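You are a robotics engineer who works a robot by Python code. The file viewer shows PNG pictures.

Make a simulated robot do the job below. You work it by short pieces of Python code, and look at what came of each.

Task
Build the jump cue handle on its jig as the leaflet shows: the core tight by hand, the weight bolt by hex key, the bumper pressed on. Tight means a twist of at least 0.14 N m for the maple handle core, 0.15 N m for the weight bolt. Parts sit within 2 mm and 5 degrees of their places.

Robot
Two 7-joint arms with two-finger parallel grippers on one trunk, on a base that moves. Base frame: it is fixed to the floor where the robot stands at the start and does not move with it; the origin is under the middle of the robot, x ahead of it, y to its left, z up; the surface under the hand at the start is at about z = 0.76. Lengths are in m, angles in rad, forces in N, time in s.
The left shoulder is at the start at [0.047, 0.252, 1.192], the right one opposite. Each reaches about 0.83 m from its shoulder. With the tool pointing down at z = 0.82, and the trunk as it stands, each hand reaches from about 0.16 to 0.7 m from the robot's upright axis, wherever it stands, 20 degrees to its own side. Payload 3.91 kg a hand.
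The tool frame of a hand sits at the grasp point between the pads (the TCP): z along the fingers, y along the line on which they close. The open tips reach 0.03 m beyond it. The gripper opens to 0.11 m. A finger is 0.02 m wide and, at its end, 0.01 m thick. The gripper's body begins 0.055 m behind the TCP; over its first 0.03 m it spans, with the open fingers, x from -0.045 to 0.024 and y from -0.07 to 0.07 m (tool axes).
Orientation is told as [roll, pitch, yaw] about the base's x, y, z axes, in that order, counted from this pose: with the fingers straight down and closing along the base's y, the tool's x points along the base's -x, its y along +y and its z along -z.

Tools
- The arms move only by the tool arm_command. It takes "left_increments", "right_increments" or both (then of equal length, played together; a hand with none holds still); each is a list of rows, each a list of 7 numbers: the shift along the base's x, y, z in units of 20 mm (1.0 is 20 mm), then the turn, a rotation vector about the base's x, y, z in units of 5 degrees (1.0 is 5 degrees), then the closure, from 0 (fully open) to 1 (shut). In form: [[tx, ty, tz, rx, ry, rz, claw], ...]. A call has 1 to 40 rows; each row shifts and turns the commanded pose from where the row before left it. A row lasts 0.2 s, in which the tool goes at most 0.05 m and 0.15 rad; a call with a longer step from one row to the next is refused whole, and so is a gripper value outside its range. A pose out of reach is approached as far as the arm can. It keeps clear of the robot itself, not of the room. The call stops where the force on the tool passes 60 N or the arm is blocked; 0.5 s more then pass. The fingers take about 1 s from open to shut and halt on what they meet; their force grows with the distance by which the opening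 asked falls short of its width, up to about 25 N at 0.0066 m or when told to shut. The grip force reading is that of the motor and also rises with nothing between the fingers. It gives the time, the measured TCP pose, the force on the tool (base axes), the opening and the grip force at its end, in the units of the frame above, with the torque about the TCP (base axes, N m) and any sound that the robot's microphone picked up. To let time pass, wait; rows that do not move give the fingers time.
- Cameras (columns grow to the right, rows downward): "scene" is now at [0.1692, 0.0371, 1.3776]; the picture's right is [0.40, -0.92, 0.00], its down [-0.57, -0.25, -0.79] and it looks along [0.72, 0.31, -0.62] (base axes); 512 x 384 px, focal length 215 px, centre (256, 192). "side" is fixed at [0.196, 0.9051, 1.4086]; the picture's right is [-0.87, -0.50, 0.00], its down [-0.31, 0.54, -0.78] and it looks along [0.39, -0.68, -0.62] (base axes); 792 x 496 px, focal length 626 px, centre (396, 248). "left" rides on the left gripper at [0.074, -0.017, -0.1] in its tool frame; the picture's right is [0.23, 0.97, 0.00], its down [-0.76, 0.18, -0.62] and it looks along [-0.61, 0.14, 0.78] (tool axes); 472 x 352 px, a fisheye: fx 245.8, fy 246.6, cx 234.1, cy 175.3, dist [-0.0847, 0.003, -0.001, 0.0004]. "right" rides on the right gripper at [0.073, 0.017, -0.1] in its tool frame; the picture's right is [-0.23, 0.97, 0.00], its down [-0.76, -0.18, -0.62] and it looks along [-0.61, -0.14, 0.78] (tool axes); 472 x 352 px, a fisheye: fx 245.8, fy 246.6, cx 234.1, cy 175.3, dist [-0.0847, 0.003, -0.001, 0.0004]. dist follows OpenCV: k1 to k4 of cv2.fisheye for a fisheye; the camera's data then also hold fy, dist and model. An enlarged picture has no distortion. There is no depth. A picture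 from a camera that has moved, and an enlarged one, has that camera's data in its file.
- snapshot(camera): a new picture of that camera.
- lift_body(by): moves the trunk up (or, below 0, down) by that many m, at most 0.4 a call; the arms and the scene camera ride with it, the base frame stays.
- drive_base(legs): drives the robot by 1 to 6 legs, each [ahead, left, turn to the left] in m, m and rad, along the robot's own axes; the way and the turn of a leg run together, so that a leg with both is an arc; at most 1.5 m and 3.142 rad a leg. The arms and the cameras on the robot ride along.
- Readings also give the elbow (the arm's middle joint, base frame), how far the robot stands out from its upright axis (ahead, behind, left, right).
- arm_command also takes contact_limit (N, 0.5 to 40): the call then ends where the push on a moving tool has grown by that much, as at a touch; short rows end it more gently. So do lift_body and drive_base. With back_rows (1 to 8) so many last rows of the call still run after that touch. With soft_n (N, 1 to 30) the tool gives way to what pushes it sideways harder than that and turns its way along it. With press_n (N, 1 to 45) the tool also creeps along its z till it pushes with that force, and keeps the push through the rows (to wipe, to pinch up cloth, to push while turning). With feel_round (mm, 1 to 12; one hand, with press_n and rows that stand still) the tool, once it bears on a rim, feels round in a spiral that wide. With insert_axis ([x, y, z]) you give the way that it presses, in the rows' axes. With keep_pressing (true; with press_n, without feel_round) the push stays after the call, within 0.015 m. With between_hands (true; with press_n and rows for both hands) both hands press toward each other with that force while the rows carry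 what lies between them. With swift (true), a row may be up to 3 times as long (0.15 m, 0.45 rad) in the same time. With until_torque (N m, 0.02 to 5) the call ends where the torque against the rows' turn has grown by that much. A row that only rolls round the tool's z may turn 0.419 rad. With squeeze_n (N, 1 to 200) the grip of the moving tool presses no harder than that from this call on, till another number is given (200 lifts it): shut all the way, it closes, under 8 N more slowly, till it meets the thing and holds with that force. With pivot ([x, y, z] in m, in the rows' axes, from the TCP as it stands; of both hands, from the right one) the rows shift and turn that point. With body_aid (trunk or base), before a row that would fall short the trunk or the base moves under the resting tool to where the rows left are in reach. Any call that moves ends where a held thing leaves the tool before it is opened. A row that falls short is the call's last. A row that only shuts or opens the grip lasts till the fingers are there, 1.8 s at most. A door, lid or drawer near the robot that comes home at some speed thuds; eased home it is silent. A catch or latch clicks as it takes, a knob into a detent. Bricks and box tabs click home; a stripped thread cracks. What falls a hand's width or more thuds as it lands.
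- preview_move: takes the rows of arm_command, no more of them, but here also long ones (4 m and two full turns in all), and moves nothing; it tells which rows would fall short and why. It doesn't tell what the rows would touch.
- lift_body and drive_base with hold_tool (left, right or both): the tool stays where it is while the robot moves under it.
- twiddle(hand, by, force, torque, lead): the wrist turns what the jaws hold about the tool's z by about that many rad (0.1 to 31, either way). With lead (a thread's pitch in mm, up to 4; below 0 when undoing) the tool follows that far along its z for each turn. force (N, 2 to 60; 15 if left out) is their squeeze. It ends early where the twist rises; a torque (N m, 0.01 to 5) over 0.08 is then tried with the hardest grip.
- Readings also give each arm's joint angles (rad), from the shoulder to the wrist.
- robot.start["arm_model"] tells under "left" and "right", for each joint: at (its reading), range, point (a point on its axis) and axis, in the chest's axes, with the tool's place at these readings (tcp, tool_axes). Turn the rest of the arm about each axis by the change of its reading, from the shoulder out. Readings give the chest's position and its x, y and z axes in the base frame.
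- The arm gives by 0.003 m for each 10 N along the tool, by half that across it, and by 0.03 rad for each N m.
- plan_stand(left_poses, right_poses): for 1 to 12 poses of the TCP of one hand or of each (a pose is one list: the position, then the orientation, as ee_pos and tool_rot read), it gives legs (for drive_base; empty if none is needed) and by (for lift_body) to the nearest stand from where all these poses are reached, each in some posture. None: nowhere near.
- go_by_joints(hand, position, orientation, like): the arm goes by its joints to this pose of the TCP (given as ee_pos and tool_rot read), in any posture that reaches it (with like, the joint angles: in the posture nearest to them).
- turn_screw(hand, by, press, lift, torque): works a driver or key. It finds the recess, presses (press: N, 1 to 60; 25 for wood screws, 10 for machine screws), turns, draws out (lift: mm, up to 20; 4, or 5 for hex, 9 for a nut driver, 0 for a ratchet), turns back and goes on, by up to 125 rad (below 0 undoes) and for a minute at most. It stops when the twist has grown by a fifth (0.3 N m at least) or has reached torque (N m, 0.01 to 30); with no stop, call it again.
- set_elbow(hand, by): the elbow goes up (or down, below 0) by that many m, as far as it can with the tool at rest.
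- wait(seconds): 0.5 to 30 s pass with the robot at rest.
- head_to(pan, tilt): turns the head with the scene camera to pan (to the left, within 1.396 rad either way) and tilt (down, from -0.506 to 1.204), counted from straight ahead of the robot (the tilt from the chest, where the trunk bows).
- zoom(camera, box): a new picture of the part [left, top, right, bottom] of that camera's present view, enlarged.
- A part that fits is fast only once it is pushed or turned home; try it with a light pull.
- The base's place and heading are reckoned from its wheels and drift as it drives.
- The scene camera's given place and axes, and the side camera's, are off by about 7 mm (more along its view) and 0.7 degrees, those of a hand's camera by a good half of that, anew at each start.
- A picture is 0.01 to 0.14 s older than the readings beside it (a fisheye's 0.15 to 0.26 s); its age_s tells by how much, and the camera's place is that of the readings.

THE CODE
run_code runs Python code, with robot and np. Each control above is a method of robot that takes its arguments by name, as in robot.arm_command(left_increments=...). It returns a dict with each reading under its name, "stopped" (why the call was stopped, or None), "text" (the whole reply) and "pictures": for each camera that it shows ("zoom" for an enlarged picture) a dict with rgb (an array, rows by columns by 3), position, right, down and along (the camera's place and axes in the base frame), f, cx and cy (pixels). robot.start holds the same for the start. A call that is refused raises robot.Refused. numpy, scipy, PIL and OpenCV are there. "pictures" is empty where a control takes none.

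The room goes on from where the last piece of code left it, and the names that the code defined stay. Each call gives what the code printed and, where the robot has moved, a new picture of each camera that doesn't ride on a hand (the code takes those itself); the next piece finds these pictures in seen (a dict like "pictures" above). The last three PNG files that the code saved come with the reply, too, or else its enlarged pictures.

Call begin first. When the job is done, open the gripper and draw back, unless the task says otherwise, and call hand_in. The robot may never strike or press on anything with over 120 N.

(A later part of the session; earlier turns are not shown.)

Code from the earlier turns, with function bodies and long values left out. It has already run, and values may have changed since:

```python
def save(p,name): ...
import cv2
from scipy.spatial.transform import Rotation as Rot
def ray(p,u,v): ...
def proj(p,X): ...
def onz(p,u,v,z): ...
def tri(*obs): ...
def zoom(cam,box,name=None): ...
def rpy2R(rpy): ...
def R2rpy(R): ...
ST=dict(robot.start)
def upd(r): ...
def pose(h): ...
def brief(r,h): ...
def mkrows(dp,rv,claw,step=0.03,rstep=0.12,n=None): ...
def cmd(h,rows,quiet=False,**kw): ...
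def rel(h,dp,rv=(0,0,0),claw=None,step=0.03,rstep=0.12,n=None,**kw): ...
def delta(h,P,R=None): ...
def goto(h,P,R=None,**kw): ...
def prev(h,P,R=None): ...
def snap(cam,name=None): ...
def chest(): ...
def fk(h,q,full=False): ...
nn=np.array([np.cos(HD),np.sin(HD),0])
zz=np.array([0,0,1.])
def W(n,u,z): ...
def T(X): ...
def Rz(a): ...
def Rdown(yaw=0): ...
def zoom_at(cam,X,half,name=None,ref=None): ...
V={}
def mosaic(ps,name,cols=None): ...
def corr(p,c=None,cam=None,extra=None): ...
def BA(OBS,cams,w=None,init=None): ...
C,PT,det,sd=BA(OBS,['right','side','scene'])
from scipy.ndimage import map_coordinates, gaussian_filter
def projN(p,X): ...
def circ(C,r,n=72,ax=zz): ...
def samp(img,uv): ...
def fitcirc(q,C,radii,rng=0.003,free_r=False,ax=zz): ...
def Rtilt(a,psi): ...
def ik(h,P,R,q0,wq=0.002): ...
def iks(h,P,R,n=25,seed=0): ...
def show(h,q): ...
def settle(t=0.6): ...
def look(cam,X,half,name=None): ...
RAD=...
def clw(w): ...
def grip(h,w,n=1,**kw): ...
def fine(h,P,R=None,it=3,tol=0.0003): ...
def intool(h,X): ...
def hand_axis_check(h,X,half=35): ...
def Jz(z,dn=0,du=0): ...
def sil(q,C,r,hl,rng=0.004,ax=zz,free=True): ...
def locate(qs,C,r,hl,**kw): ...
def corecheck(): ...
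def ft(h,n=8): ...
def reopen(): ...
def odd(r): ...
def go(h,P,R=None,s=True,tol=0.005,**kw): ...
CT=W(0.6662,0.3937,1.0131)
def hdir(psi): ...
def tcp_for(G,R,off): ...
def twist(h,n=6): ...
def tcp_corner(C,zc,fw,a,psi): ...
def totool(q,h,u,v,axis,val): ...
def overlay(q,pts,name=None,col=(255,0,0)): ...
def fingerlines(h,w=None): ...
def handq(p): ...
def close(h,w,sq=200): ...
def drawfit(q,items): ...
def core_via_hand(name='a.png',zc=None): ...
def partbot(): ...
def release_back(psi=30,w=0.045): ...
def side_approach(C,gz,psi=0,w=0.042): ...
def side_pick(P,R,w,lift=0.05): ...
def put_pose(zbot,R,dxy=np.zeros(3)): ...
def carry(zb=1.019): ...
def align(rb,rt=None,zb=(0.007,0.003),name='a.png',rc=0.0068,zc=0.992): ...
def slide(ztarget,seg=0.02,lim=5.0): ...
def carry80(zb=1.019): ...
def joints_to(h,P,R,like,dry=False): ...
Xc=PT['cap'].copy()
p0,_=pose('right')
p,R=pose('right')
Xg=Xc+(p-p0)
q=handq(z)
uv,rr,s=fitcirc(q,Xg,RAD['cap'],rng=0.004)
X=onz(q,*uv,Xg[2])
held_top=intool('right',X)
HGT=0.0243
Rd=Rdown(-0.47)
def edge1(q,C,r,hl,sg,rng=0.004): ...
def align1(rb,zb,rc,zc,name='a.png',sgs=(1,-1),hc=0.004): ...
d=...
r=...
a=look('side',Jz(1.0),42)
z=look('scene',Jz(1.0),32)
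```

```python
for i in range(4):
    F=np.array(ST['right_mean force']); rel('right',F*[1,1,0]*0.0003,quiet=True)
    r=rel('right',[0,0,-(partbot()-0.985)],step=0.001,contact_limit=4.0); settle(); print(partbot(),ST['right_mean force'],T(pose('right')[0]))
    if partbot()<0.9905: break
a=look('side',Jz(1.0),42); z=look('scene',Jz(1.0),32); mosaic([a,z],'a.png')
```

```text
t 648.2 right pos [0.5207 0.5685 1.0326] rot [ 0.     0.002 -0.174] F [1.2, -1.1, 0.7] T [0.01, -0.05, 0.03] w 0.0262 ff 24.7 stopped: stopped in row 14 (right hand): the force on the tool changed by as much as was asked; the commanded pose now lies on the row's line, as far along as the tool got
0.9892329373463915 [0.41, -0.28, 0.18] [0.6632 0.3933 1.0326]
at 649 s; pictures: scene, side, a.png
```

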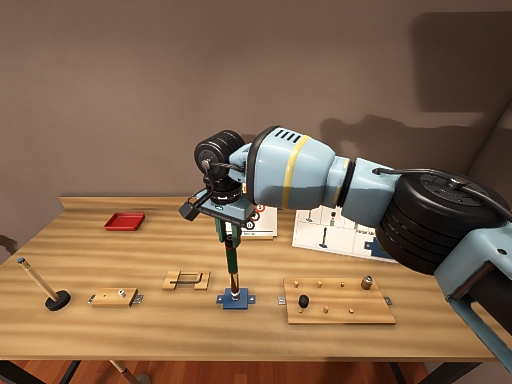

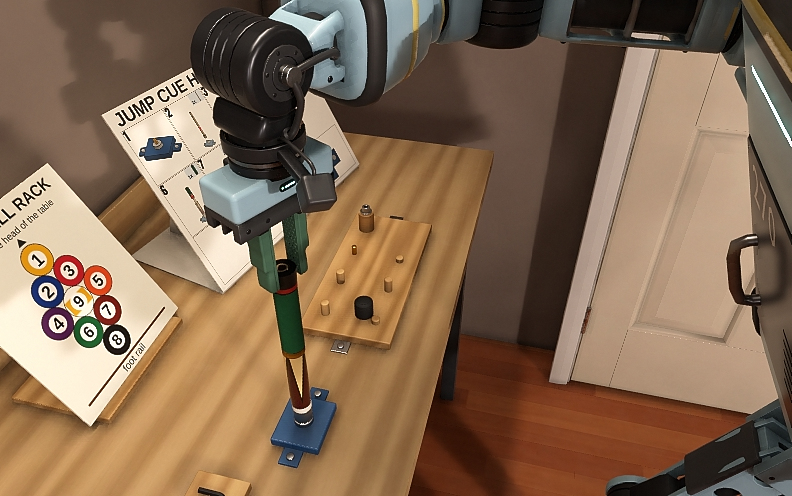

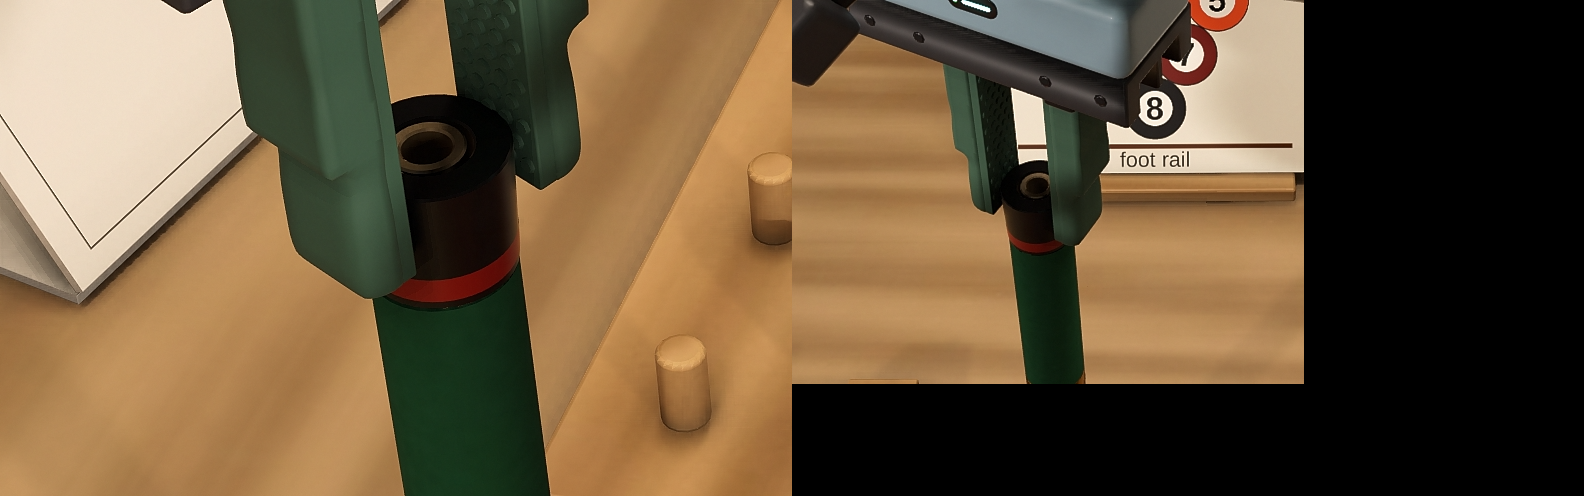

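```python
grip('right',0.045); settle(0.5)
p,R=pose('right'); go('right',p+[0,0,0.05],R,step=0.015,s=False)
go('right',W(0.66,0.2,1.07),Rdown(0),s=False)
Xb=PT['bolt'].copy()
go('right',Xb+[0,0,0.14],Rdown(0),s=False,claw=clw(0.03))
a=look('side',Xb,42); qa=corr(a)
c=look('side',Jz(1.01),42); uv,rr,s=fitcirc(corr(c),Jz(1.014),[0.0134],rng=0.002); print('cap top',T(onz(corr(c),*uv,1.014)))
go('right',Xb+[0,0,0.042],Rdown(0),step=0.02)
z=look('right',Xb,30); q=handq(z); uv,rr,s=fitcirc(q,Xb,[0.0063],rng=0.003,free_r=True); X=onz(q,*uv,Xb[2]); print(T(X),rr*2000,s,T(Xb),intool('right',X))
im=drawfit(qa,[(Xb,0.0063),(Xb-zz*0.008,0.0063),(Xb-zz*0.008,0.0093),(Xb-zz*0.010,0.0125)])
cu=proj(qa,Xb).astype(int); crop=lambda im,c,h:cv2.resize(np.asarray(im).astype(np.uint8)[max(0,c[1]-h):c[1]+h,max(0,c[0]-h):c[0]+h],(472,472),interpolation=cv2.INTER_CUBIC)
mosaic([crop(a['rgb'],cu+[0,25],75),crop(im,cu+[0,25],75),drawfit(q,[(X,rr[0])])],'a.png'); save(c,'b.png')
```

```text
t 649.3 right pos [0.5207 0.5686 1.0327] rot [ 0.     0.002 -0.174] F [0.1, 0.8, 0.1] T [-0.01, 0.03, 0.0] w 0.0451 ff 0.0 stopped: None
cap top [0.6657 0.3944 1.014 ]
[0.6957 0.0027 0.8162] [12.7115] 1.454466171748282 [0.696  0.0016 0.8162] [0.0013 0.0015 0.0433]
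at 657 s; pictures: scene, side, a.png, b.png
```

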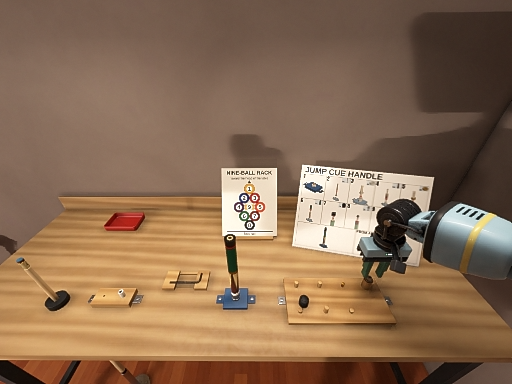

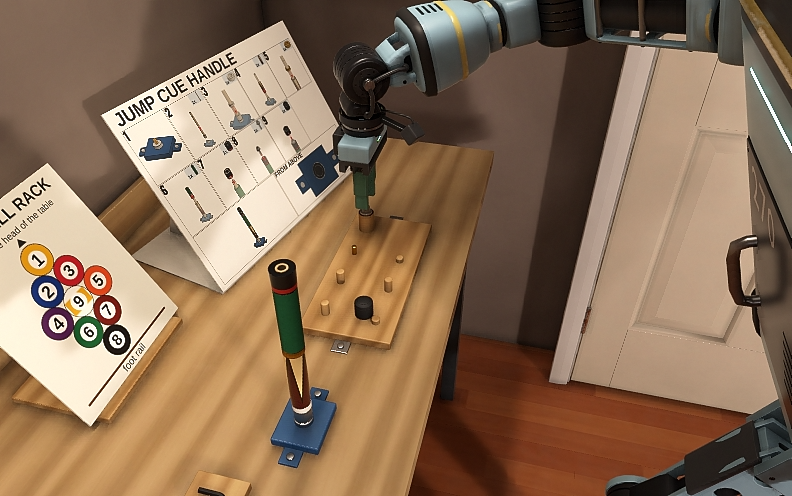

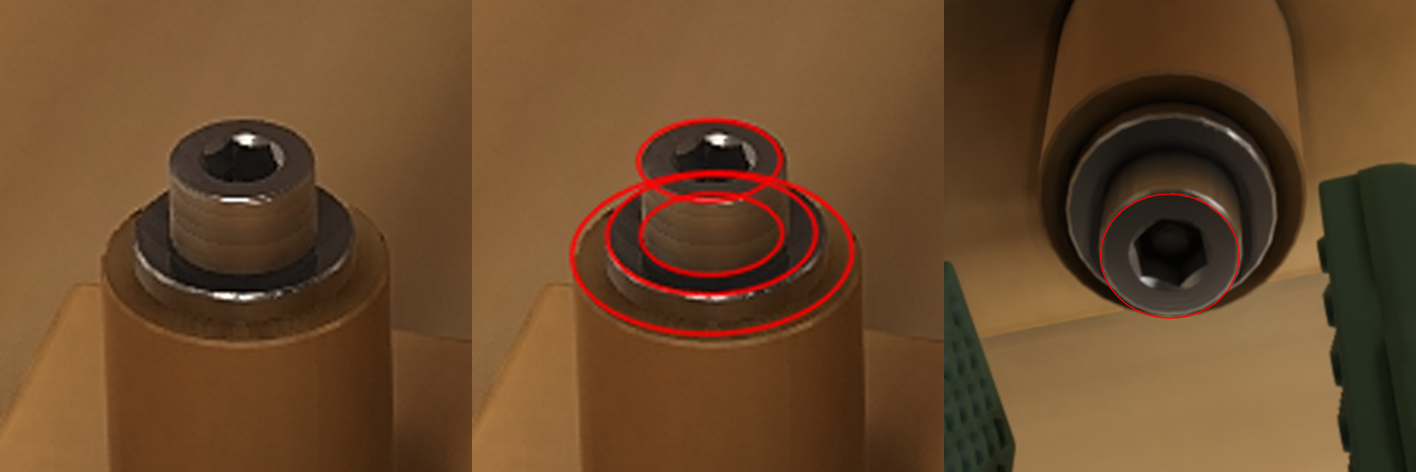

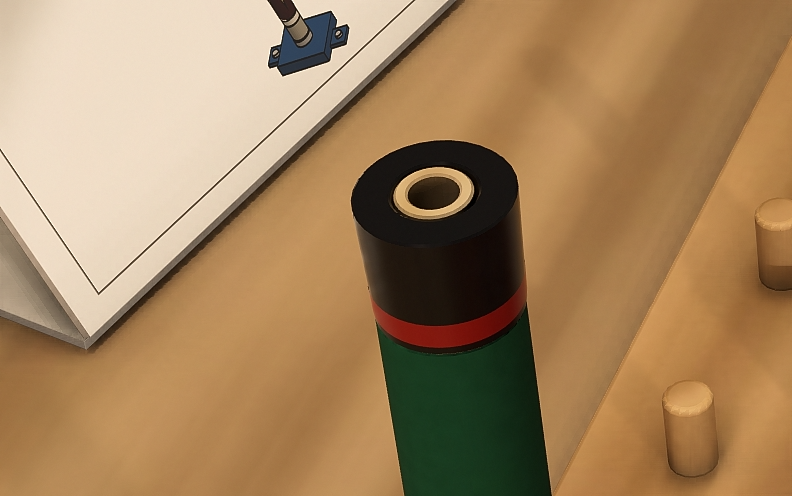

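```python
grip('right',0.0175)
t_=intool('right',X); p,R=pose('right'); rel('right',R@[t_[0]-0.0003,t_[1]-0.0005,0.007],quiet=True,n=3); settle()
z=look('right',Xb,30); q=handq(z); uv,rr,s=fitcirc(q,Xb,[0.0064],rng=0.003); X=onz(q,*uv,Xb[2]); print(intool('right',X))
r=rel('right',[0,0,-0.018],step=0.001,contact_limit=2.5); settle(); p,R=pose('right'); print('tip z',p[2]-0.03)
z=look('right',Xb,30); a=look('side',Xb,42); mosaic([a,z],'a.png')
```

```text
t 657.4 right pos [0.6667 0.2031 0.8596] rot [-0.003  0.     0.295] F [-1.2, -0.1, -0.1] T [-0.01, 0.02, -0.01] w 0.0168 ff 0.0 stopped: None
[0.0001 0.0009 0.0369]
t 662.2 right pos [0.6645 0.2042 0.8418] rot [-0.003  0.     0.295] F [0.1, 0.2, 0.5] T [-0.01, 0.01, 0.02] w 0.0168 ff 0.1 stopped: stopped in row 14 (right hand): the force on the tool changed by as much as was asked; the commanded pose now lies on the row's line, as far along as the tool got
tip z 0.8118
at 663 s; pictures: scene, side, a.png
```

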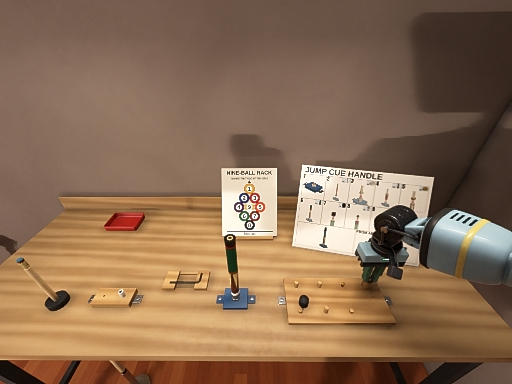

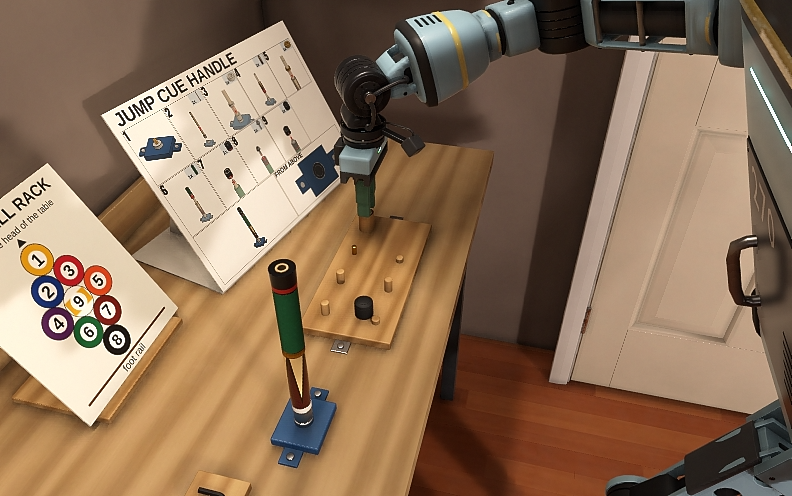

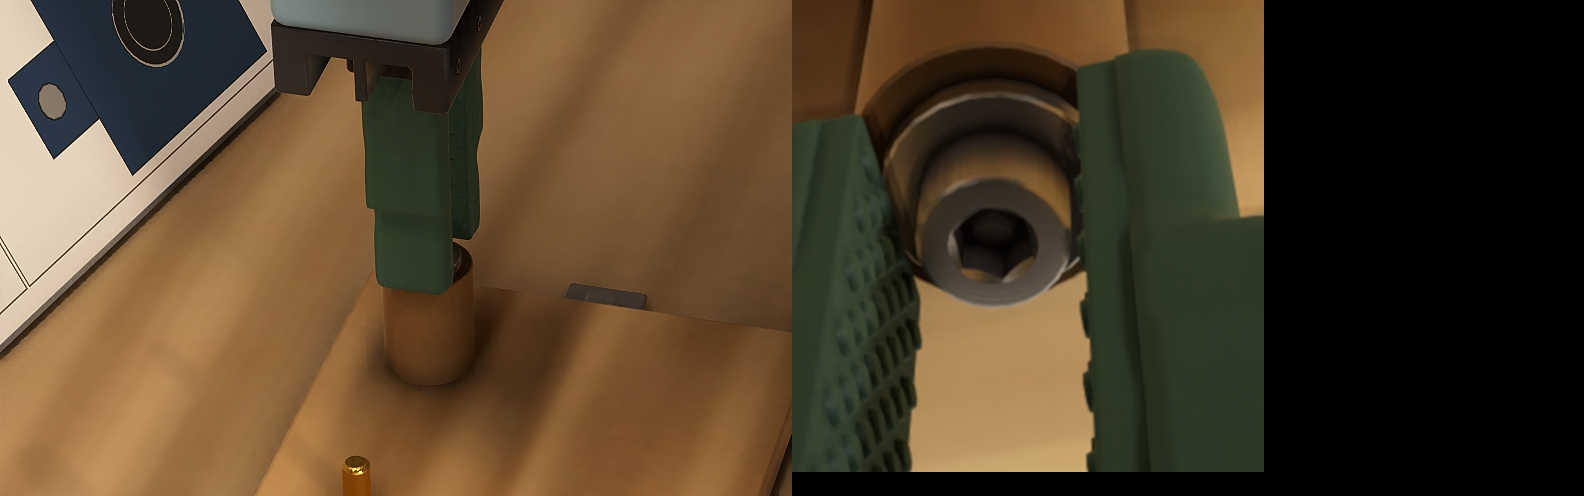

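```python
q=handq(z); p,R=pose('right'); C0=p+R@[0,0,0.024]
uv,rr,s=fitcirc(q,C0,[0.0064],rng=0.003,free_r=True); X=onz(q,*uv,C0[2]); print(intool('right',X),rr*2000)
cmd('right',[[0,0,0,0,0,0,clw(x)] for x in (0.014,0.012,0.009,0.005)]+[[0,0,0,0,0,0,1.0]]*2,squeeze_n=200); settle(0.5); print(ST['right_mean force'],ST['right_width'])
r=rel('right',[0,0,0.05],step=0.004,contact_limit=6); settle(); brief(ST,'right')
p,R=pose('right'); C0=p+R@[0,0,0.024]
z=look('right',C0,35); q=handq(z); uv,rr,s=fitcirc(q,C0,[0.0064],rng=0.003,free_r=True); X=onz(q,*uv,C0[2]); print(intool('right',X),rr*2000)
a=look('side',p-zz*0.05,42); mosaic([a,z],'a.png')
```

```text
[0.001  0.0003 0.024 ] [12.627]
t 664.2 right pos [0.6645 0.2041 0.8419] rot [-0.003  0.     0.294] F [-0.1, 0.2, -0.7] T [0.01, 0.02, 0.05] w 0.0117 ff 24.7 stopped: None
[-0.3, 0.1, -0.14] 0.0117
t 667.7 right pos [0.6653 0.2038 0.8914] rot [-0.003  0.     0.294] F [-0.2, -0.6, -0.5] T [-0.01, 0.0, 0.03] w 0.0117 ff 24.7 stopped: None
t 668.3 right pos [0.6654 0.2038 0.8911] rot [-0.003  0.     0.294] F [0.8, -0.8, 0.1] T [-0.02, 0.0, -0.02] w 0.0117 ff 25.0 stopped: None
[0.0008 0.0007 0.024 ] [12.3482]
at 668 s; pictures: scene, side, a.png
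```

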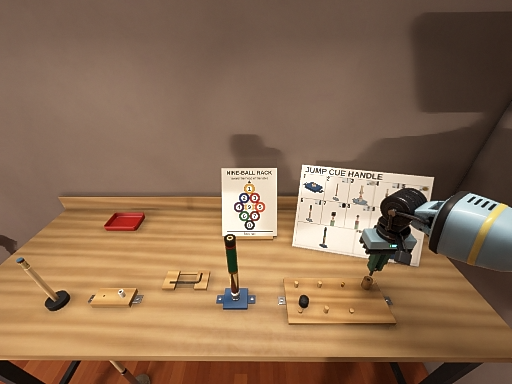

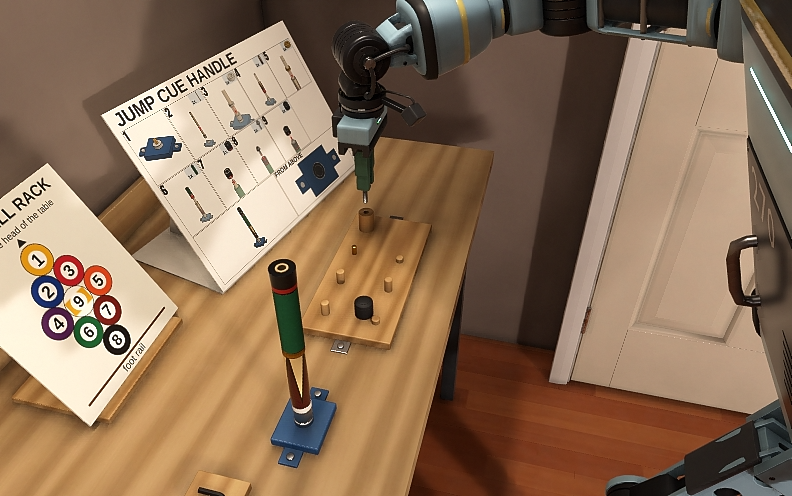

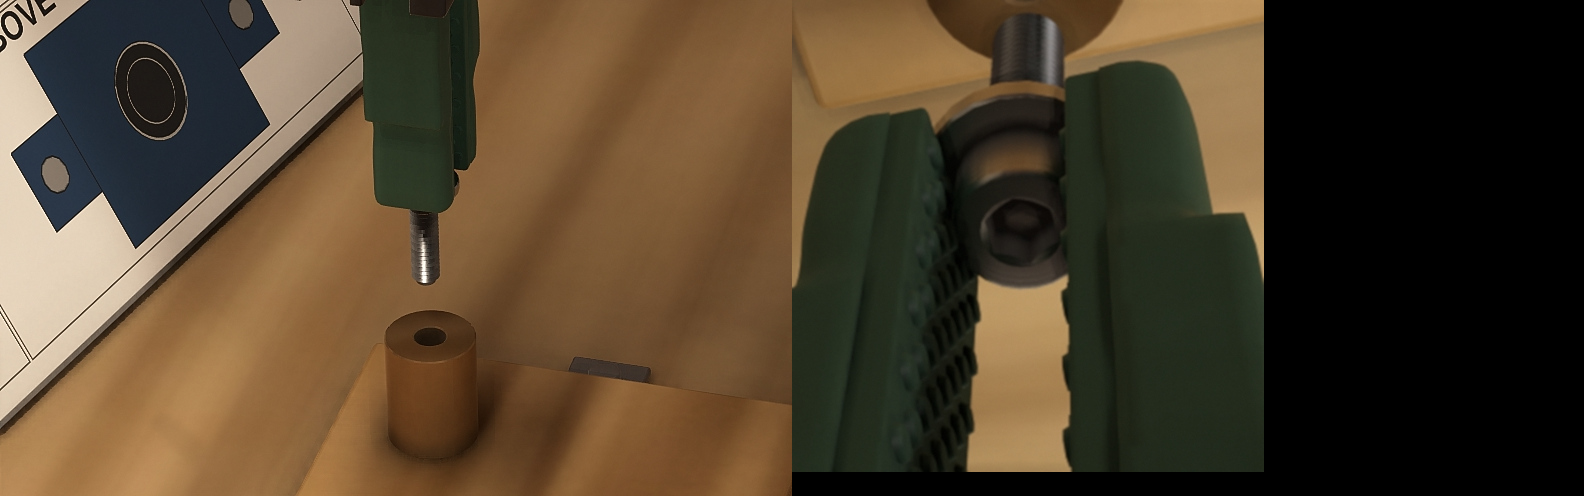

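```python
held_top=np.array([0.0005,0.0003,0.024]); HGT=0.041
Rb=Rdown(0.6)
CT2=W(0.6645,0.3935,1.0131)
go('right',W(0.68,0.05,1.05),Rdown(0),s=False); go('right',put_pose(1.045,Rdown(0.3),W(0,-0.12,0)),Rdown(0.3),s=False); go('right',put_pose(1.04,Rb),Rb,s=False); go('right',put_pose(1.021,Rb),Rb,step=0.008)
print(ST['right_joint angles'])
def align_pin(r,zb=(0.005,0.003),zt=None,target=None,trad=(0.0066,0.0042),name='a.png',rng=0.005):
    p,R=pose('right'); bot=p+R@held_top-zz*HGT; target=CT if target is None else target
    qa=corr(look('side',target+zz*0.012,42)); qz=corr(look('scene',target+zz*0.012,32)); A=[];b=[];lines={0:[],1:[]}
    for i,q in enumerate((qa,qz)):
        Cb=bot+zz*zb[0]; ob,e,r1,s1=sil(q,Cb,r,zb[1],rng=rng,free=False)
        uv,rr,s2=fitcirc(q,target,list(trad),rng=0.002); X=onz(q,*uv,target[2]); oc=(X-bot)@e
        A.append(e[:2]); b.append(oc-ob); print(['side','scene'][i],'part %.2f (%.1f) hole %.2f (%.1f)'%(ob*1e3,s1,oc*1e3,s2))
        for sg in(-1,1): lines[i].append([Cb+e*(ob+sg*r)-zz*zb[1],Cb+e*(ob+sg*r)+zz*zb[1]])
        c_=circ(X,trad[0]); lines[i].append(np.vstack([c_,c_[:1]]))
        if zt:
            Ct=bot+zz*zt; ot,e,_,s3=sil(q,Ct,r,0.002,rng=rng,free=False); print('   lean %.3f'%((ot-ob)/(zt-zb[0])))
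    d=np.r_[np.linalg.solve(np.array(A),np.array(b)),0]; print('move',T(d)*1000,'bot %.4f'%bot[2])
    mosaic([overlay(qa,lines[0],col=(0,255,255)),overlay(qz,lines[1],col=(0,255,255))],name); return d
d=align_pin(0.0039,zt=0.015)
```

```text
[2.03, -0.075, -1.456, 1.002, -1.536, 1.717, -2.656]
side part -4.15 (6.0) hole -2.17 (2.7)
   lean -0.010
scene part -0.95 (3.1) hole -0.23 (2.8)
   lean 0.000
move [-1.7157 -0.9994  0.    ] bot 1.0200
at 675 s; pictures: scene, side, a.png
```

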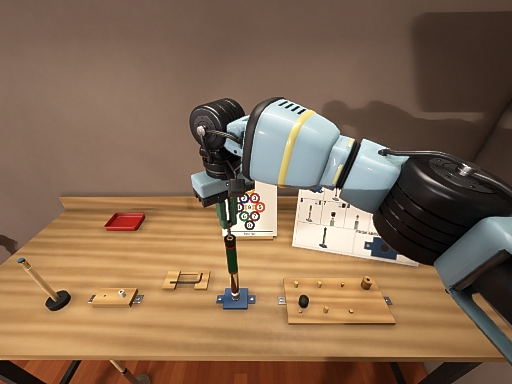

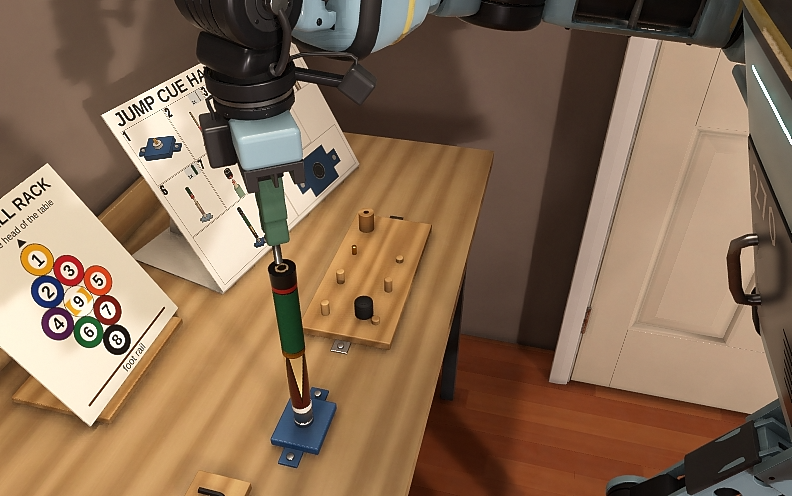

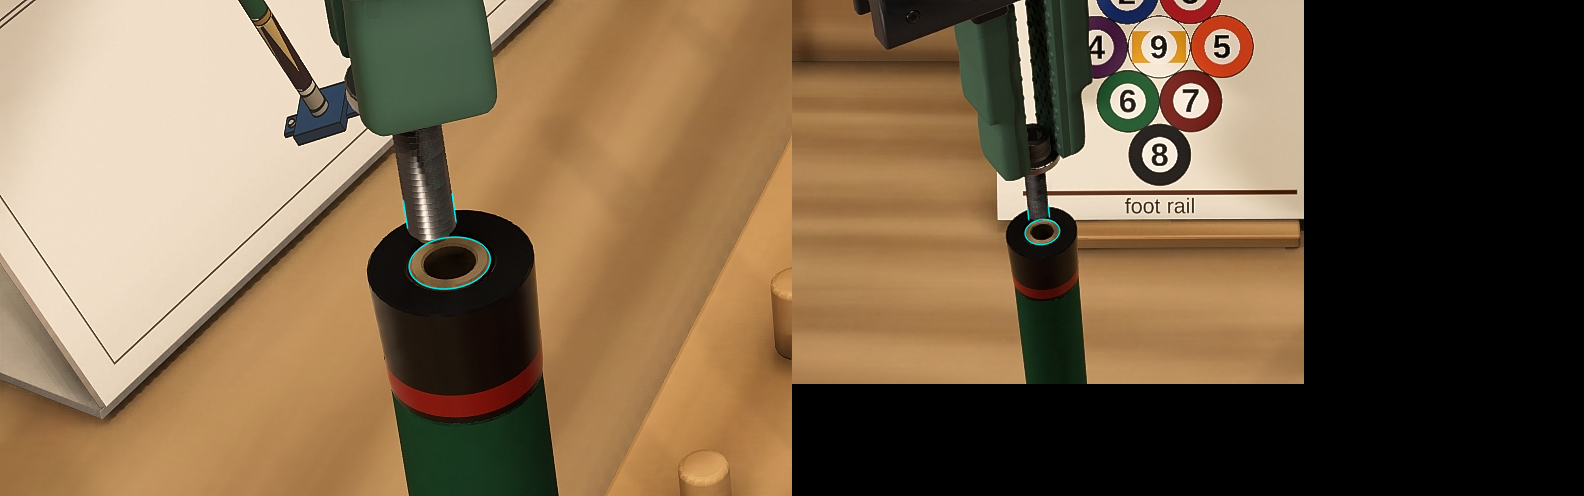

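```python
rel('right',d+[0,0,-0.003],quiet=True,n=3); settle()
for i in range(7):
    d=align_pin(0.0039,zb=(0.007,0.003))
    if np.linalg.norm(d)<0.0005: break
    rel('right',d*0.6,quiet=True); settle()
r=rel('right',[0,0,-0.012],step=0.001,contact_limit=3); settle(); print(partbot(),ST['right_mean force'])
a=look('side',Jz(1.02),42); z=look('scene',Jz(1.02),32); mosaic([a,z],'a.png')
```

```text
side part -3.00 (5.7) hole -3.97 (2.4)
scene part -1.75 (3.6) hole -1.77 (2.3)
move [0.9963 0.176  0.    ] bot 1.0174
side part -3.00 (5.7) hole -3.98 (2.4)
scene part -1.70 (3.8) hole -1.60 (2.3)
move [1.059  0.0662 0.    ] bot 1.0174
side part -2.65 (5.8) hole -2.69 (2.4)
scene part -1.90 (3.8) hole -1.89 (2.3)
move [ 0.0434 -0.0074  0.    ] bot 1.0178
t 681.6 right pos [0.5229 0.5686 1.0693] rot [0.005 0.005 0.897] F [0.3, 0.0, -0.3] T [0.01, -0.02, 0.01] w 0.0117 ff 25.4 stopped: None
1.0044045999595834 [-0.03, -0.11, -0.25]
at 682 s; pictures: scene, side, a.png
```

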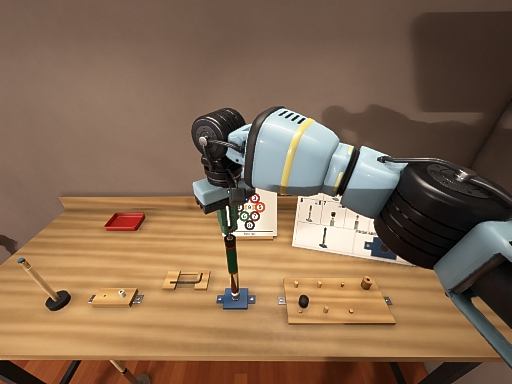

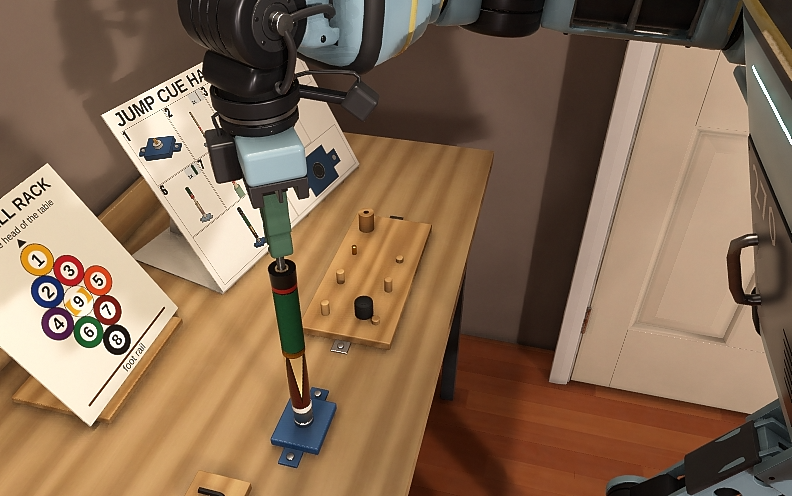

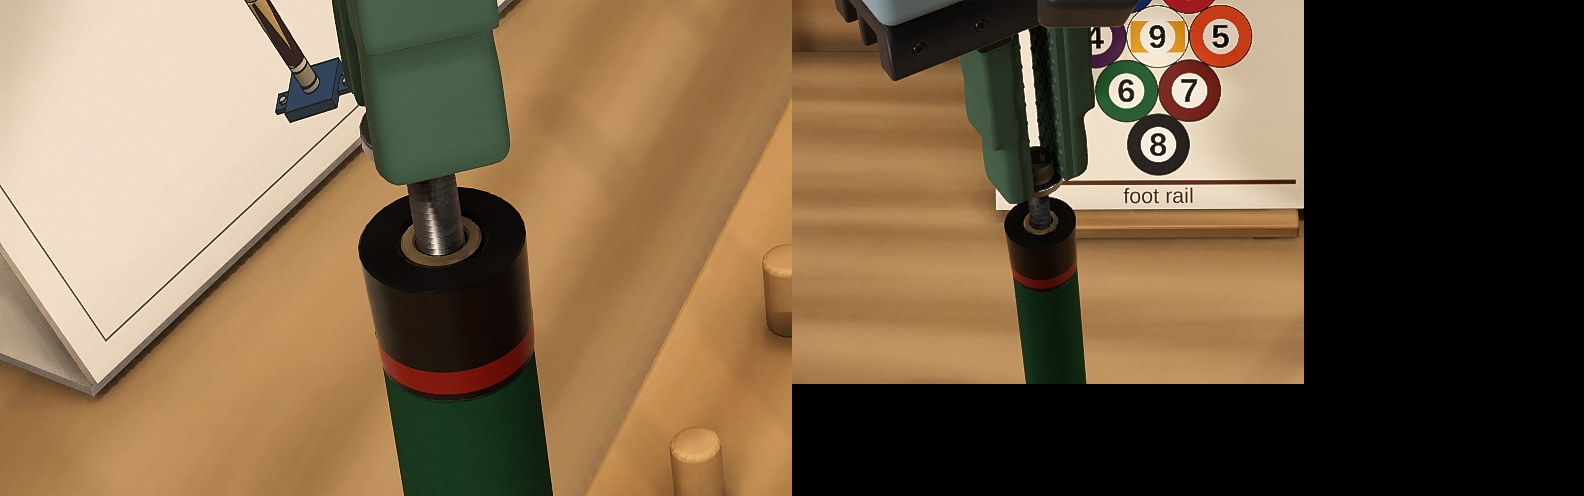

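```python
for i in range(3):
    r=rel('right',[0,0,-(partbot()-0.983)],step=0.001,contact_limit=3.5); settle(); F=np.array(ST['right_mean force']); print(partbot(),F)
    if np.hypot(*F[:2])<0.7: break
    rel('right',F*[1,1,0]*0.0003,quiet=True)
a=look('side',Jz(1.02),42); z=look('scene',Jz(1.02),32); mosaic([a,z],'a.png')
```

```text
t 686.8 right pos [0.5236 0.5685 1.0524] rot [0.003 0.005 0.897] F [0.0, -0.5, 0.7] T [-0.01, -0.05, 0.0] w 0.0117 ff 24.7 stopped: stopped in row 21 (right hand): the force on the tool changed by as much as was asked; the commanded pose now lies on the row's line, as far along as the tool got
0.9874038079749273 [ 0.1  -0.36  0.1 ]
at 687 s; pictures: scene, side, a.png
```

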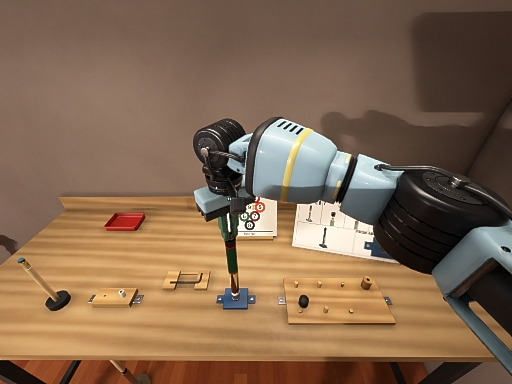

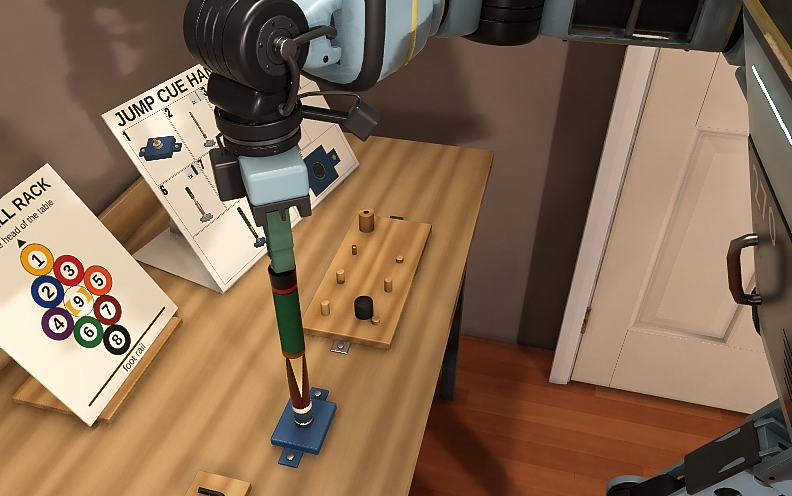

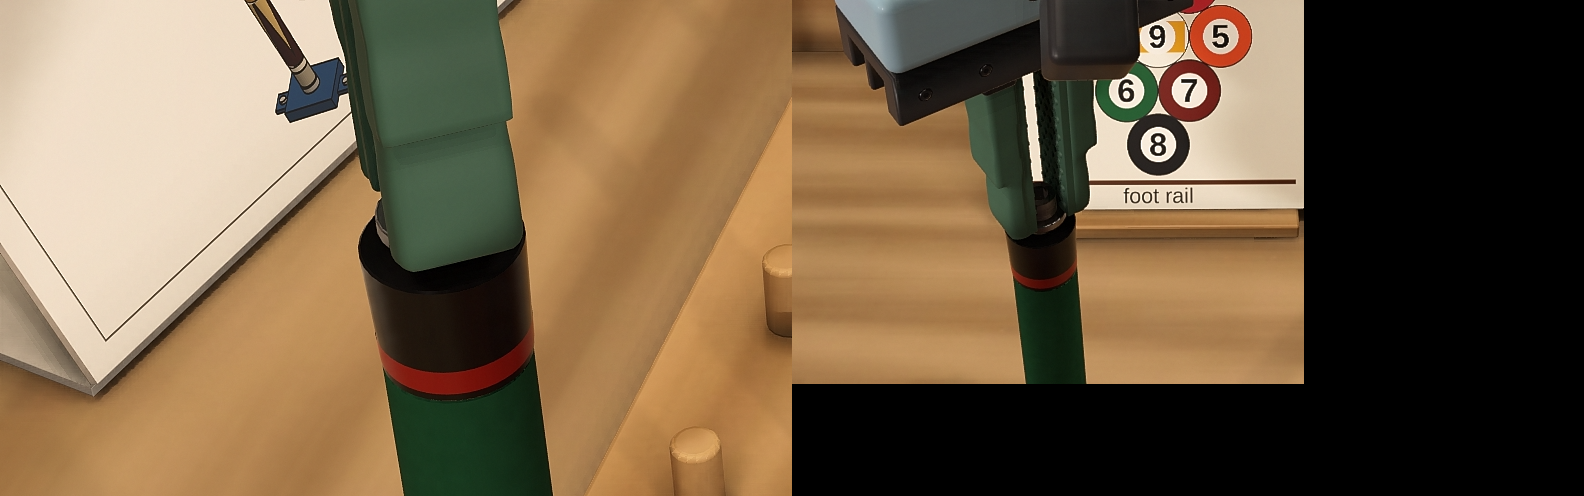

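```python
grip('right',0.03); settle(0.5)
p,R=pose('right'); go('right',p+[0,0,0.04],R,step=0.01,s=False)
go('right',W(0.62,0.12,1.09),Rdown(0))
a=look('side',Jz(1.02),42); save(a,'b.png')
print(T(pose('left')[0]),ST['left_joint angles'])
go('left',W(0.50,0.66,1.0),Rdown(0),s=False,claw=clw(0.05))
go('left',W(0.62,0.58,0.93),Rdown(0)); print(ST['left_joint angles'],T(np.array(ST['left_elbow'])))
K0=W(0.69,0.555,0.775)
z=look('left',K0,60); s_=look('scene',K0,32); V['k1']=z; V['ks']=s_; mosaic([z,s_],'a.png')
```

```text
t 687.9 right pos [0.5236 0.5685 1.0524] rot [0.003 0.005 0.897] F [-0.1, 0.1, 0.1] T [-0.02, 0.01, -0.01] w 0.0296 ff 0.0 stopped: None
[0.372  0.8883 1.0514] [-0.503, 1.143, 1.258, 2.121, 1.506, -2.009, 0.155]
[-0.942, 2.402, 0.995, 1.777, 1.691, -1.15, 0.955] [0.4285 0.7912 1.2431]
at 697 s; pictures: scene, side, b.png, a.png
```

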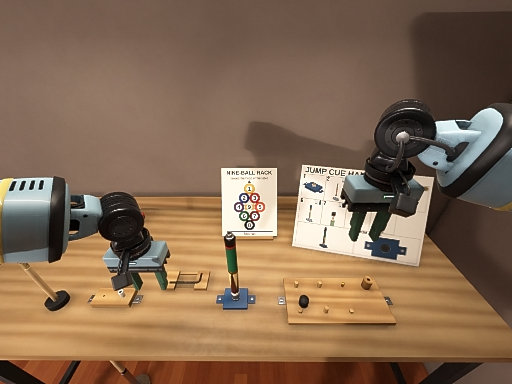

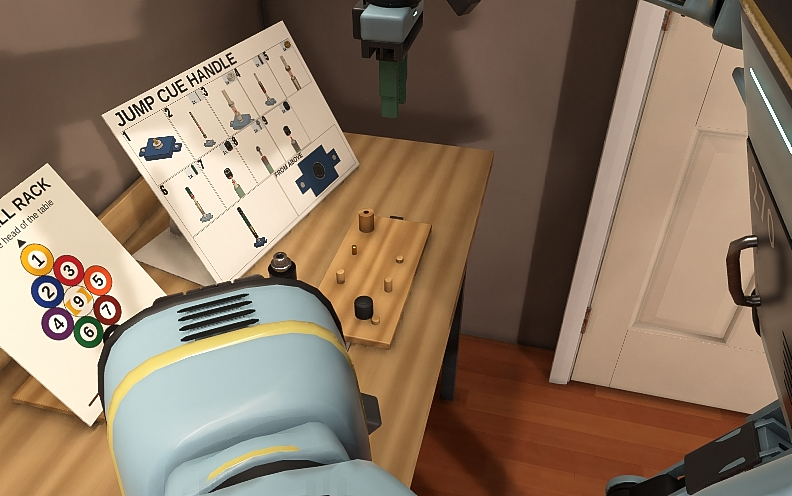

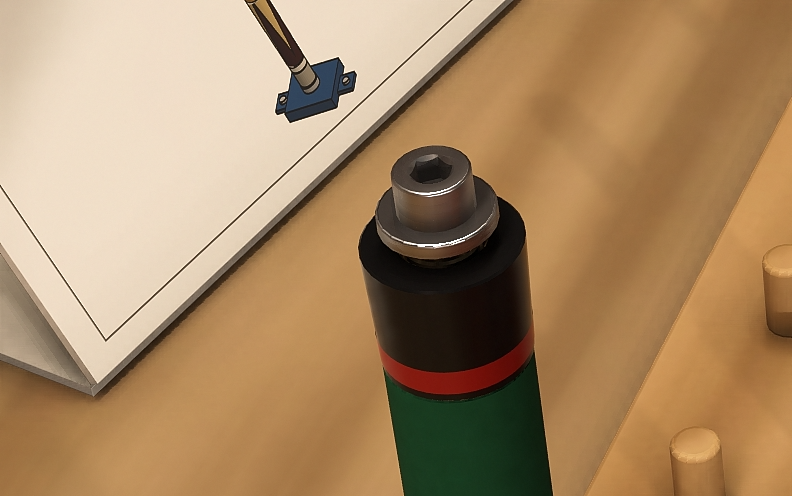

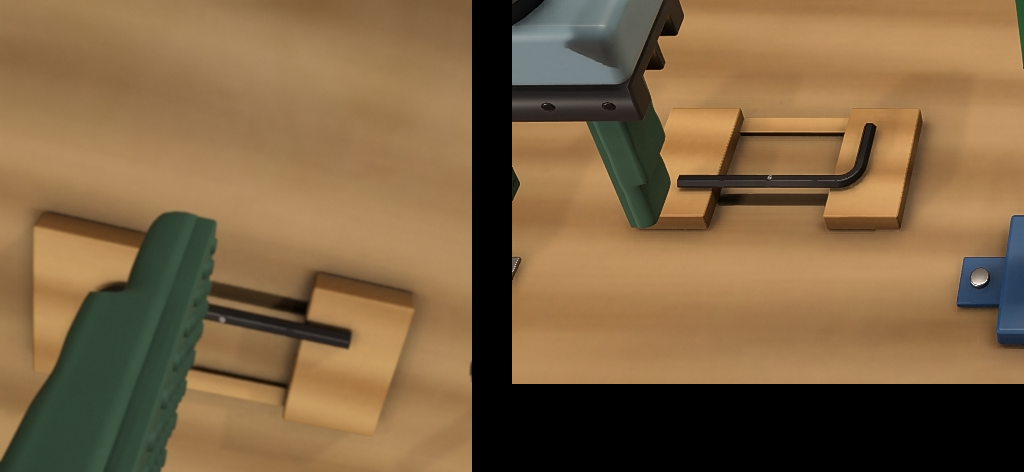

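```python
Rn=lambda a: Rot.from_rotvec(nn*a).as_matrix()
qL=np.array(ST['left_joint angles'])
for yaw in (-np.pi/2,np.pi/2):
    print('yaw',yaw); q=np.array([0.3,1.6,0.3,1.7,1.7,-1.4,0.6])
    q=qL.copy()
    for f in np.linspace(0,1,4): q,e=ik('left',W(0.69,0.57,0.93-0.13*f),Rdown(yaw*f),q)
    print(e); show('left',q)
    for f in np.linspace(0,1,7):
        q,e=ik('left',W(0.66,0.57,0.9)*(1-f)+W(0.52,0.36,0.98)*f,Rn(-np.pi/2*f)@Rdown(yaw),q); print(round(e,4),end=' '); show('left',q)
qs=corr(s_); print([T(onz(qs,*uv,0.776)) for uv in [(166,181),(359,126),(340,181),(226,190),(322,190)]])
```

```text
yaw -1.5707963267948966
0.040543898651085535
[-1.13  2.55  0.85  1.47  1.71 -0.79 -0.76] margin 0.02 elbow [0.46  0.755 1.195] wrist [0.652 0.6   1.009]
0.0 [-1.    2.55  0.93  1.55  1.78 -1.06 -0.73] margin 0.02 elbow [0.458 0.753 1.234] wrist [0.66 0.57 1.09]
0.0 [-1.03  2.43  1.03  1.67  1.87 -0.94 -0.78] margin 0.12 elbow [0.439 0.784 1.224] wrist [0.637 0.584 1.097]
0.0 [-1.11  2.33  1.13  1.77  1.99 -0.8  -0.86] margin 0.04 elbow [0.421 0.808 1.204] wrist [0.613 0.595 1.091]
0.0 [-1.13  2.29  1.11  1.84  2.25 -0.6  -1.08] margin 0.02 elbow [0.411 0.819 1.197] wrist [0.59  0.599 1.074]
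0.0001 [-1.13  2.3   1.02  1.9   2.81 -0.43 -1.6 ] margin 0.02 elbow [0.412 0.818 1.195] wrist [0.567 0.594 1.049]
0.0402 [-1.13  2.3   1.05  2.04  2.84 -0.3  -1.59] margin 0.02 elbow [0.412 0.818 1.196] wrist [0.536 0.568 1.063]
0.0829 [-1.13  2.33  1.1   2.16  2.84 -0.15 -1.53] margin 0.02 elbow [0.419 0.81  1.198] wrist [0.506 0.538 1.08 ]
yaw 1.5707963267948966
0.04047617475750783
[-1.13  2.55  0.85  1.47  1.71 -0.79  2.38] margin 0.02 elbow [0.46  0.755 1.195] wrist [0.652 0.6   1.009]
0.0 [-1.    2.55  0.93  1.55  1.78 -1.06  2.42] margin 0.02 elbow [0.458 0.753 1.234] wrist [0.66 0.57 1.09]
0.0 [-1.03  2.43  1.03  1.67  1.87 -0.94  2.36] margin 0.12 elbow [0.439 0.784 1.224] wrist [0.637 0.584 1.097]
0.0 [-1.11  2.33  1.12  1.77  1.99 -0.8   2.28] margin 0.05 elbow [0.421 0.808 1.205] wrist [0.613 0.595 1.091]
0.0 [-1.13  2.29  1.11  1.85  2.25 -0.6   2.06] margin 0.02 elbow [0.411 0.819 1.197] wrist [0.59  0.599 1.074]
0.0001 [-1.13  2.3   1.02  1.91  2.81 -0.43  1.54] margin 0.02 elbow [0.412 0.818 1.195] wrist [0.567 0.595 1.049]
0.0402 [-1.13  2.3   1.05  2.04  2.84 -0.3   1.55] margin 0.02 elbow [0.412 0.818 1.196] wrist [0.536 0.568 1.063]
0.0829 [-1.13  2.33  1.1   2.16  2.84 -0.15  1.61] margin 0.02 elbow [0.419 0.81  1.198] wrist [0.506 0.538 1.08 ]
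[array([0.7128, 0.6   , 0.776 ]), array([0.7443, 0.5074, 0.776 ]), array([0.7118, 0.5106, 0.776 ]), array([0.7074, 0.5677, 0.776 ]), array([0.7068, 0.5187, 0.776 ])]
at 697 s; pictures: none, as the robot has not moved
```

```python
KP=W(0.712,0.562,0.797)
for yaw in (-np.pi/2,np.pi/2):
    print('yaw',yaw); q=np.array([1.6,0.8,-1.7,1.5,1.6,-1.2,-0.7 if yaw<0 else 2.3])
    q,e=ik('left',KP,Rdown(yaw),q); print(e); show('left',q)
    for f in np.linspace(0,1,5):
        q,e=ik('left',W(0.69,0.57,0.9)*(1-f)+W(0.52,0.36,0.98)*f,Rn(-np.pi/2*f)@Rdown(yaw),q); print(round(e,4),end=' '); show('left',q)
Pm=W(0.47,0.74,1.02)
qa_,e=ik('left',Pm,Rdown(0),qL); print(e); show('left',qa_)
qb_,e=ik('left',Pm,Rdown(0),np.array([1.8,1.4,-1.6,2.1,1.6,-1.5,0.4])); print(e); show('left',qb_)
for s in np.linspace(0,1,9):
    P_,R_,pts=fk('left',qa_+(qb_-qa_)*s,True); print('  ',np.round(T(P_),3),np.round(T(R_[:,2]),2),'elbow',np.round(T(pts[3]),3))
```

```text
yaw -1.5707963267948966
2.5031482995366285e-05
[ 1.66  0.47 -1.74  1.09  1.48 -1.19 -0.92] margin 0.81 elbow [0.468 0.712 1.102] wrist [0.712 0.562 0.987]
0.0 [ 1.82  0.63 -1.71  1.4   1.52 -1.36 -0.79] margin 0.65 elbow [0.455 0.759 1.157] wrist [0.69 0.57 1.09]
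0.0 [ 1.73  0.78 -1.57  1.62  1.7  -1.15 -0.8 ] margin 0.86 elbow [0.424 0.798 1.141] wrist [0.647 0.59  1.096]
0.0 [ 1.57  0.87 -1.44  1.78  1.9  -0.9  -0.9 ] margin 0.73 elbow [0.394 0.822 1.112] wrist [0.605 0.599 1.074]
0.0 [ 1.3   0.88 -1.26  1.9   2.14 -0.68 -1.13] margin 0.62 elbow [0.366 0.824 1.062] wrist [0.562 0.588 1.033]
0.0 [ 0.94  0.74 -1.    1.95  2.35 -0.6  -1.46] margin 0.51 elbow [0.328 0.792 0.981] wrist [0.52 0.55 0.98]
yaw 1.5707963267948966
2.1459822377642224e-05
[ 1.65  0.47 -1.74  1.09  1.48 -1.2   2.23] margin 0.78 elbow [0.468 0.712 1.102] wrist [0.712 0.562 0.987]
0.0 [ 1.82  0.63 -1.71  1.4   1.52 -1.36  2.35] margin 0.65 elbow [0.455 0.759 1.157] wrist [0.69 0.57 1.09]
0.0 [ 1.73  0.78 -1.57  1.62  1.7  -1.15  2.34] margin 0.66 elbow [0.424 0.798 1.141] wrist [0.647 0.59  1.096]
0.0 [ 1.57  0.87 -1.44  1.78  1.9  -0.9   2.24] margin 0.73 elbow [0.394 0.822 1.111] wrist [0.605 0.599 1.074]
0.0 [ 1.3   0.88 -1.26  1.9   2.13 -0.68  2.01] margin 0.62 elbow [0.366 0.824 1.061] wrist [0.562 0.588 1.033]
0.0 [ 0.94  0.74 -1.    1.95  2.35 -0.6   1.68] margin 0.51 elbow [0.328 0.792 0.981] wrist [0.52 0.55 0.98]
2.4363941732373134e-05
[-0.74  1.63  1.15  2.23  1.62 -1.59  0.71] margin 0.28 elbow [0.217 0.917 1.202] wrist [0.47 0.74 1.21]
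1.0463158782756896e-05
[ 1.92  1.52 -1.49  2.23  1.61 -1.62  0.71] margin 0.28 elbow [0.217 0.917 1.194] wrist [0.47 0.74 1.21]
   [0.47 0.74 1.02] [-0. -0. -1.] elbow [0.217 0.917 1.202]
   [0.467 0.747 1.021] [ 0.    0.01 -1.  ] elbow [0.21  0.917 1.204]
   [0.464 0.752 1.021] [ 0.    0.01 -1.  ] elbow [0.205 0.918 1.202]
   [0.462 0.754 1.02 ] [ 0.  0. -1.] elbow [0.201 0.918 1.199]
   [0.462 0.753 1.018] [ 0.   -0.01 -1.  ] elbow [0.201 0.919 1.195]
   [0.463 0.75  1.017] [ 0.   -0.02 -1.  ] elbow [0.203 0.918 1.191]
   [0.465 0.746 1.017] [-0.   -0.02 -1.  ] elbow [0.207 0.918 1.189]
   [0.468 0.742 1.018] [-0.   -0.02 -1.  ] elbow [0.212 0.917 1.19 ]
   [0.47 0.74 1.02] [-0. -0. -1.] elbow [0.217 0.917 1.194]
at 697 s; pictures: none, as the robot has not moved
```

```python
go('left',W(0.56,0.62,1.02),Rdown(0),s=False); go('left',Pm,Rdown(0)); show('left',np.array(ST['left_joint angles']))
joints_to('left',Pm,Rdown(0),qb_)
RK=Rdown(-np.pi/2)
go('left',W(0.62,0.60,0.98),Rdown(-0.8),s=False); go('left',W(0.712,0.565,0.87),RK); show('left',np.array(ST['left_joint angles']))
z=look('left',W(0.712,0.555,0.776),75); V['k2']=z; s_=look('scene',K0,32); mosaic([z,s_],'a.png')
```

```text
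[-0.6   1.64  0.99  2.22  1.63 -1.57  0.7 ] margin 0.29 elbow [0.221 0.916 1.209] wrist [0.474 0.74  1.211]
ik err 0.0
[ 1.91  1.52 -1.5   2.23  1.61 -1.62  0.71] margin 0.28 elbow [0.218 0.917 1.195] wrist [0.47 0.74 1.21]
   [0.474 0.74  1.021] [-0. -0. -1.] elbow [0.221 0.916 1.209]
   [0.468 0.751 1.023] [-0.    0.01 -1.  ] elbow [0.21  0.918 1.21 ]
   [0.464 0.756 1.021] [-0.  0. -1.] elbow [0.203 0.919 1.205]
   [0.463 0.755 1.019] [-0.   -0.01 -1.  ] elbow [0.2   0.919 1.199]
   [0.464 0.75  1.017] [-0.   -0.02 -1.  ] elbow [0.203 0.919 1.193]
   [0.467 0.744 1.017] [-0.   -0.02 -1.  ] elbow [0.21  0.918 1.191]
   [0.47 0.74 1.02] [-0. -0. -1.] elbow [0.218 0.917 1.195]
[]
t 707.2 left pos [0.2352 0.8446 1.0199] rot [-0.001  0.004  0.298] F [0.1, 0.2, -1.2] T [0.03, 0.0, 0.02] w 0.05 ff 0.0 stopped: None
[-0.766, 1.627, 1.171, 2.229, 1.62, -1.592, 0.71]
['left hand out of reach, approached as far as the arm can: row 6 (row 6: joint 1, 2 at its end (1 is at the shoulder); short by 0.01 m and 0.052 rad)']
t 711.4 left pos [0.4995 0.7486 0.8933] rot [-0.001 -0.002 -1.116] F [-0.9, -0.1, -0.5] T [-0.03, 0.03, -0.01] w 0.05 ff 0.1 stopped: None
Traceback (most recent call last):
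  File "code80", line 5, in <module>
    go('left',W(0.62,0.60,0.98),Rdown(-0.8),s=False); go('left',W(0.712,0.565,0.87),RK); show('left',np.array(ST['left_joint angles']))
                                                      ~~^^^^^^^^^^^^^^^^^^^^^^^^^^^^^^^
  File "code35", line 13, in go
    if np.linalg.norm(dp)>(tol if s else 0.012) or np.linalg.norm(rv)>0.04: brief(r,h); raise RuntimeError('not reached')
                                                                                        ^^^^^^^^^^^^^^^^^^^^^^^^^^^^^^^^^
RuntimeError: not reached
at 711 s; pictures: scene, side
```

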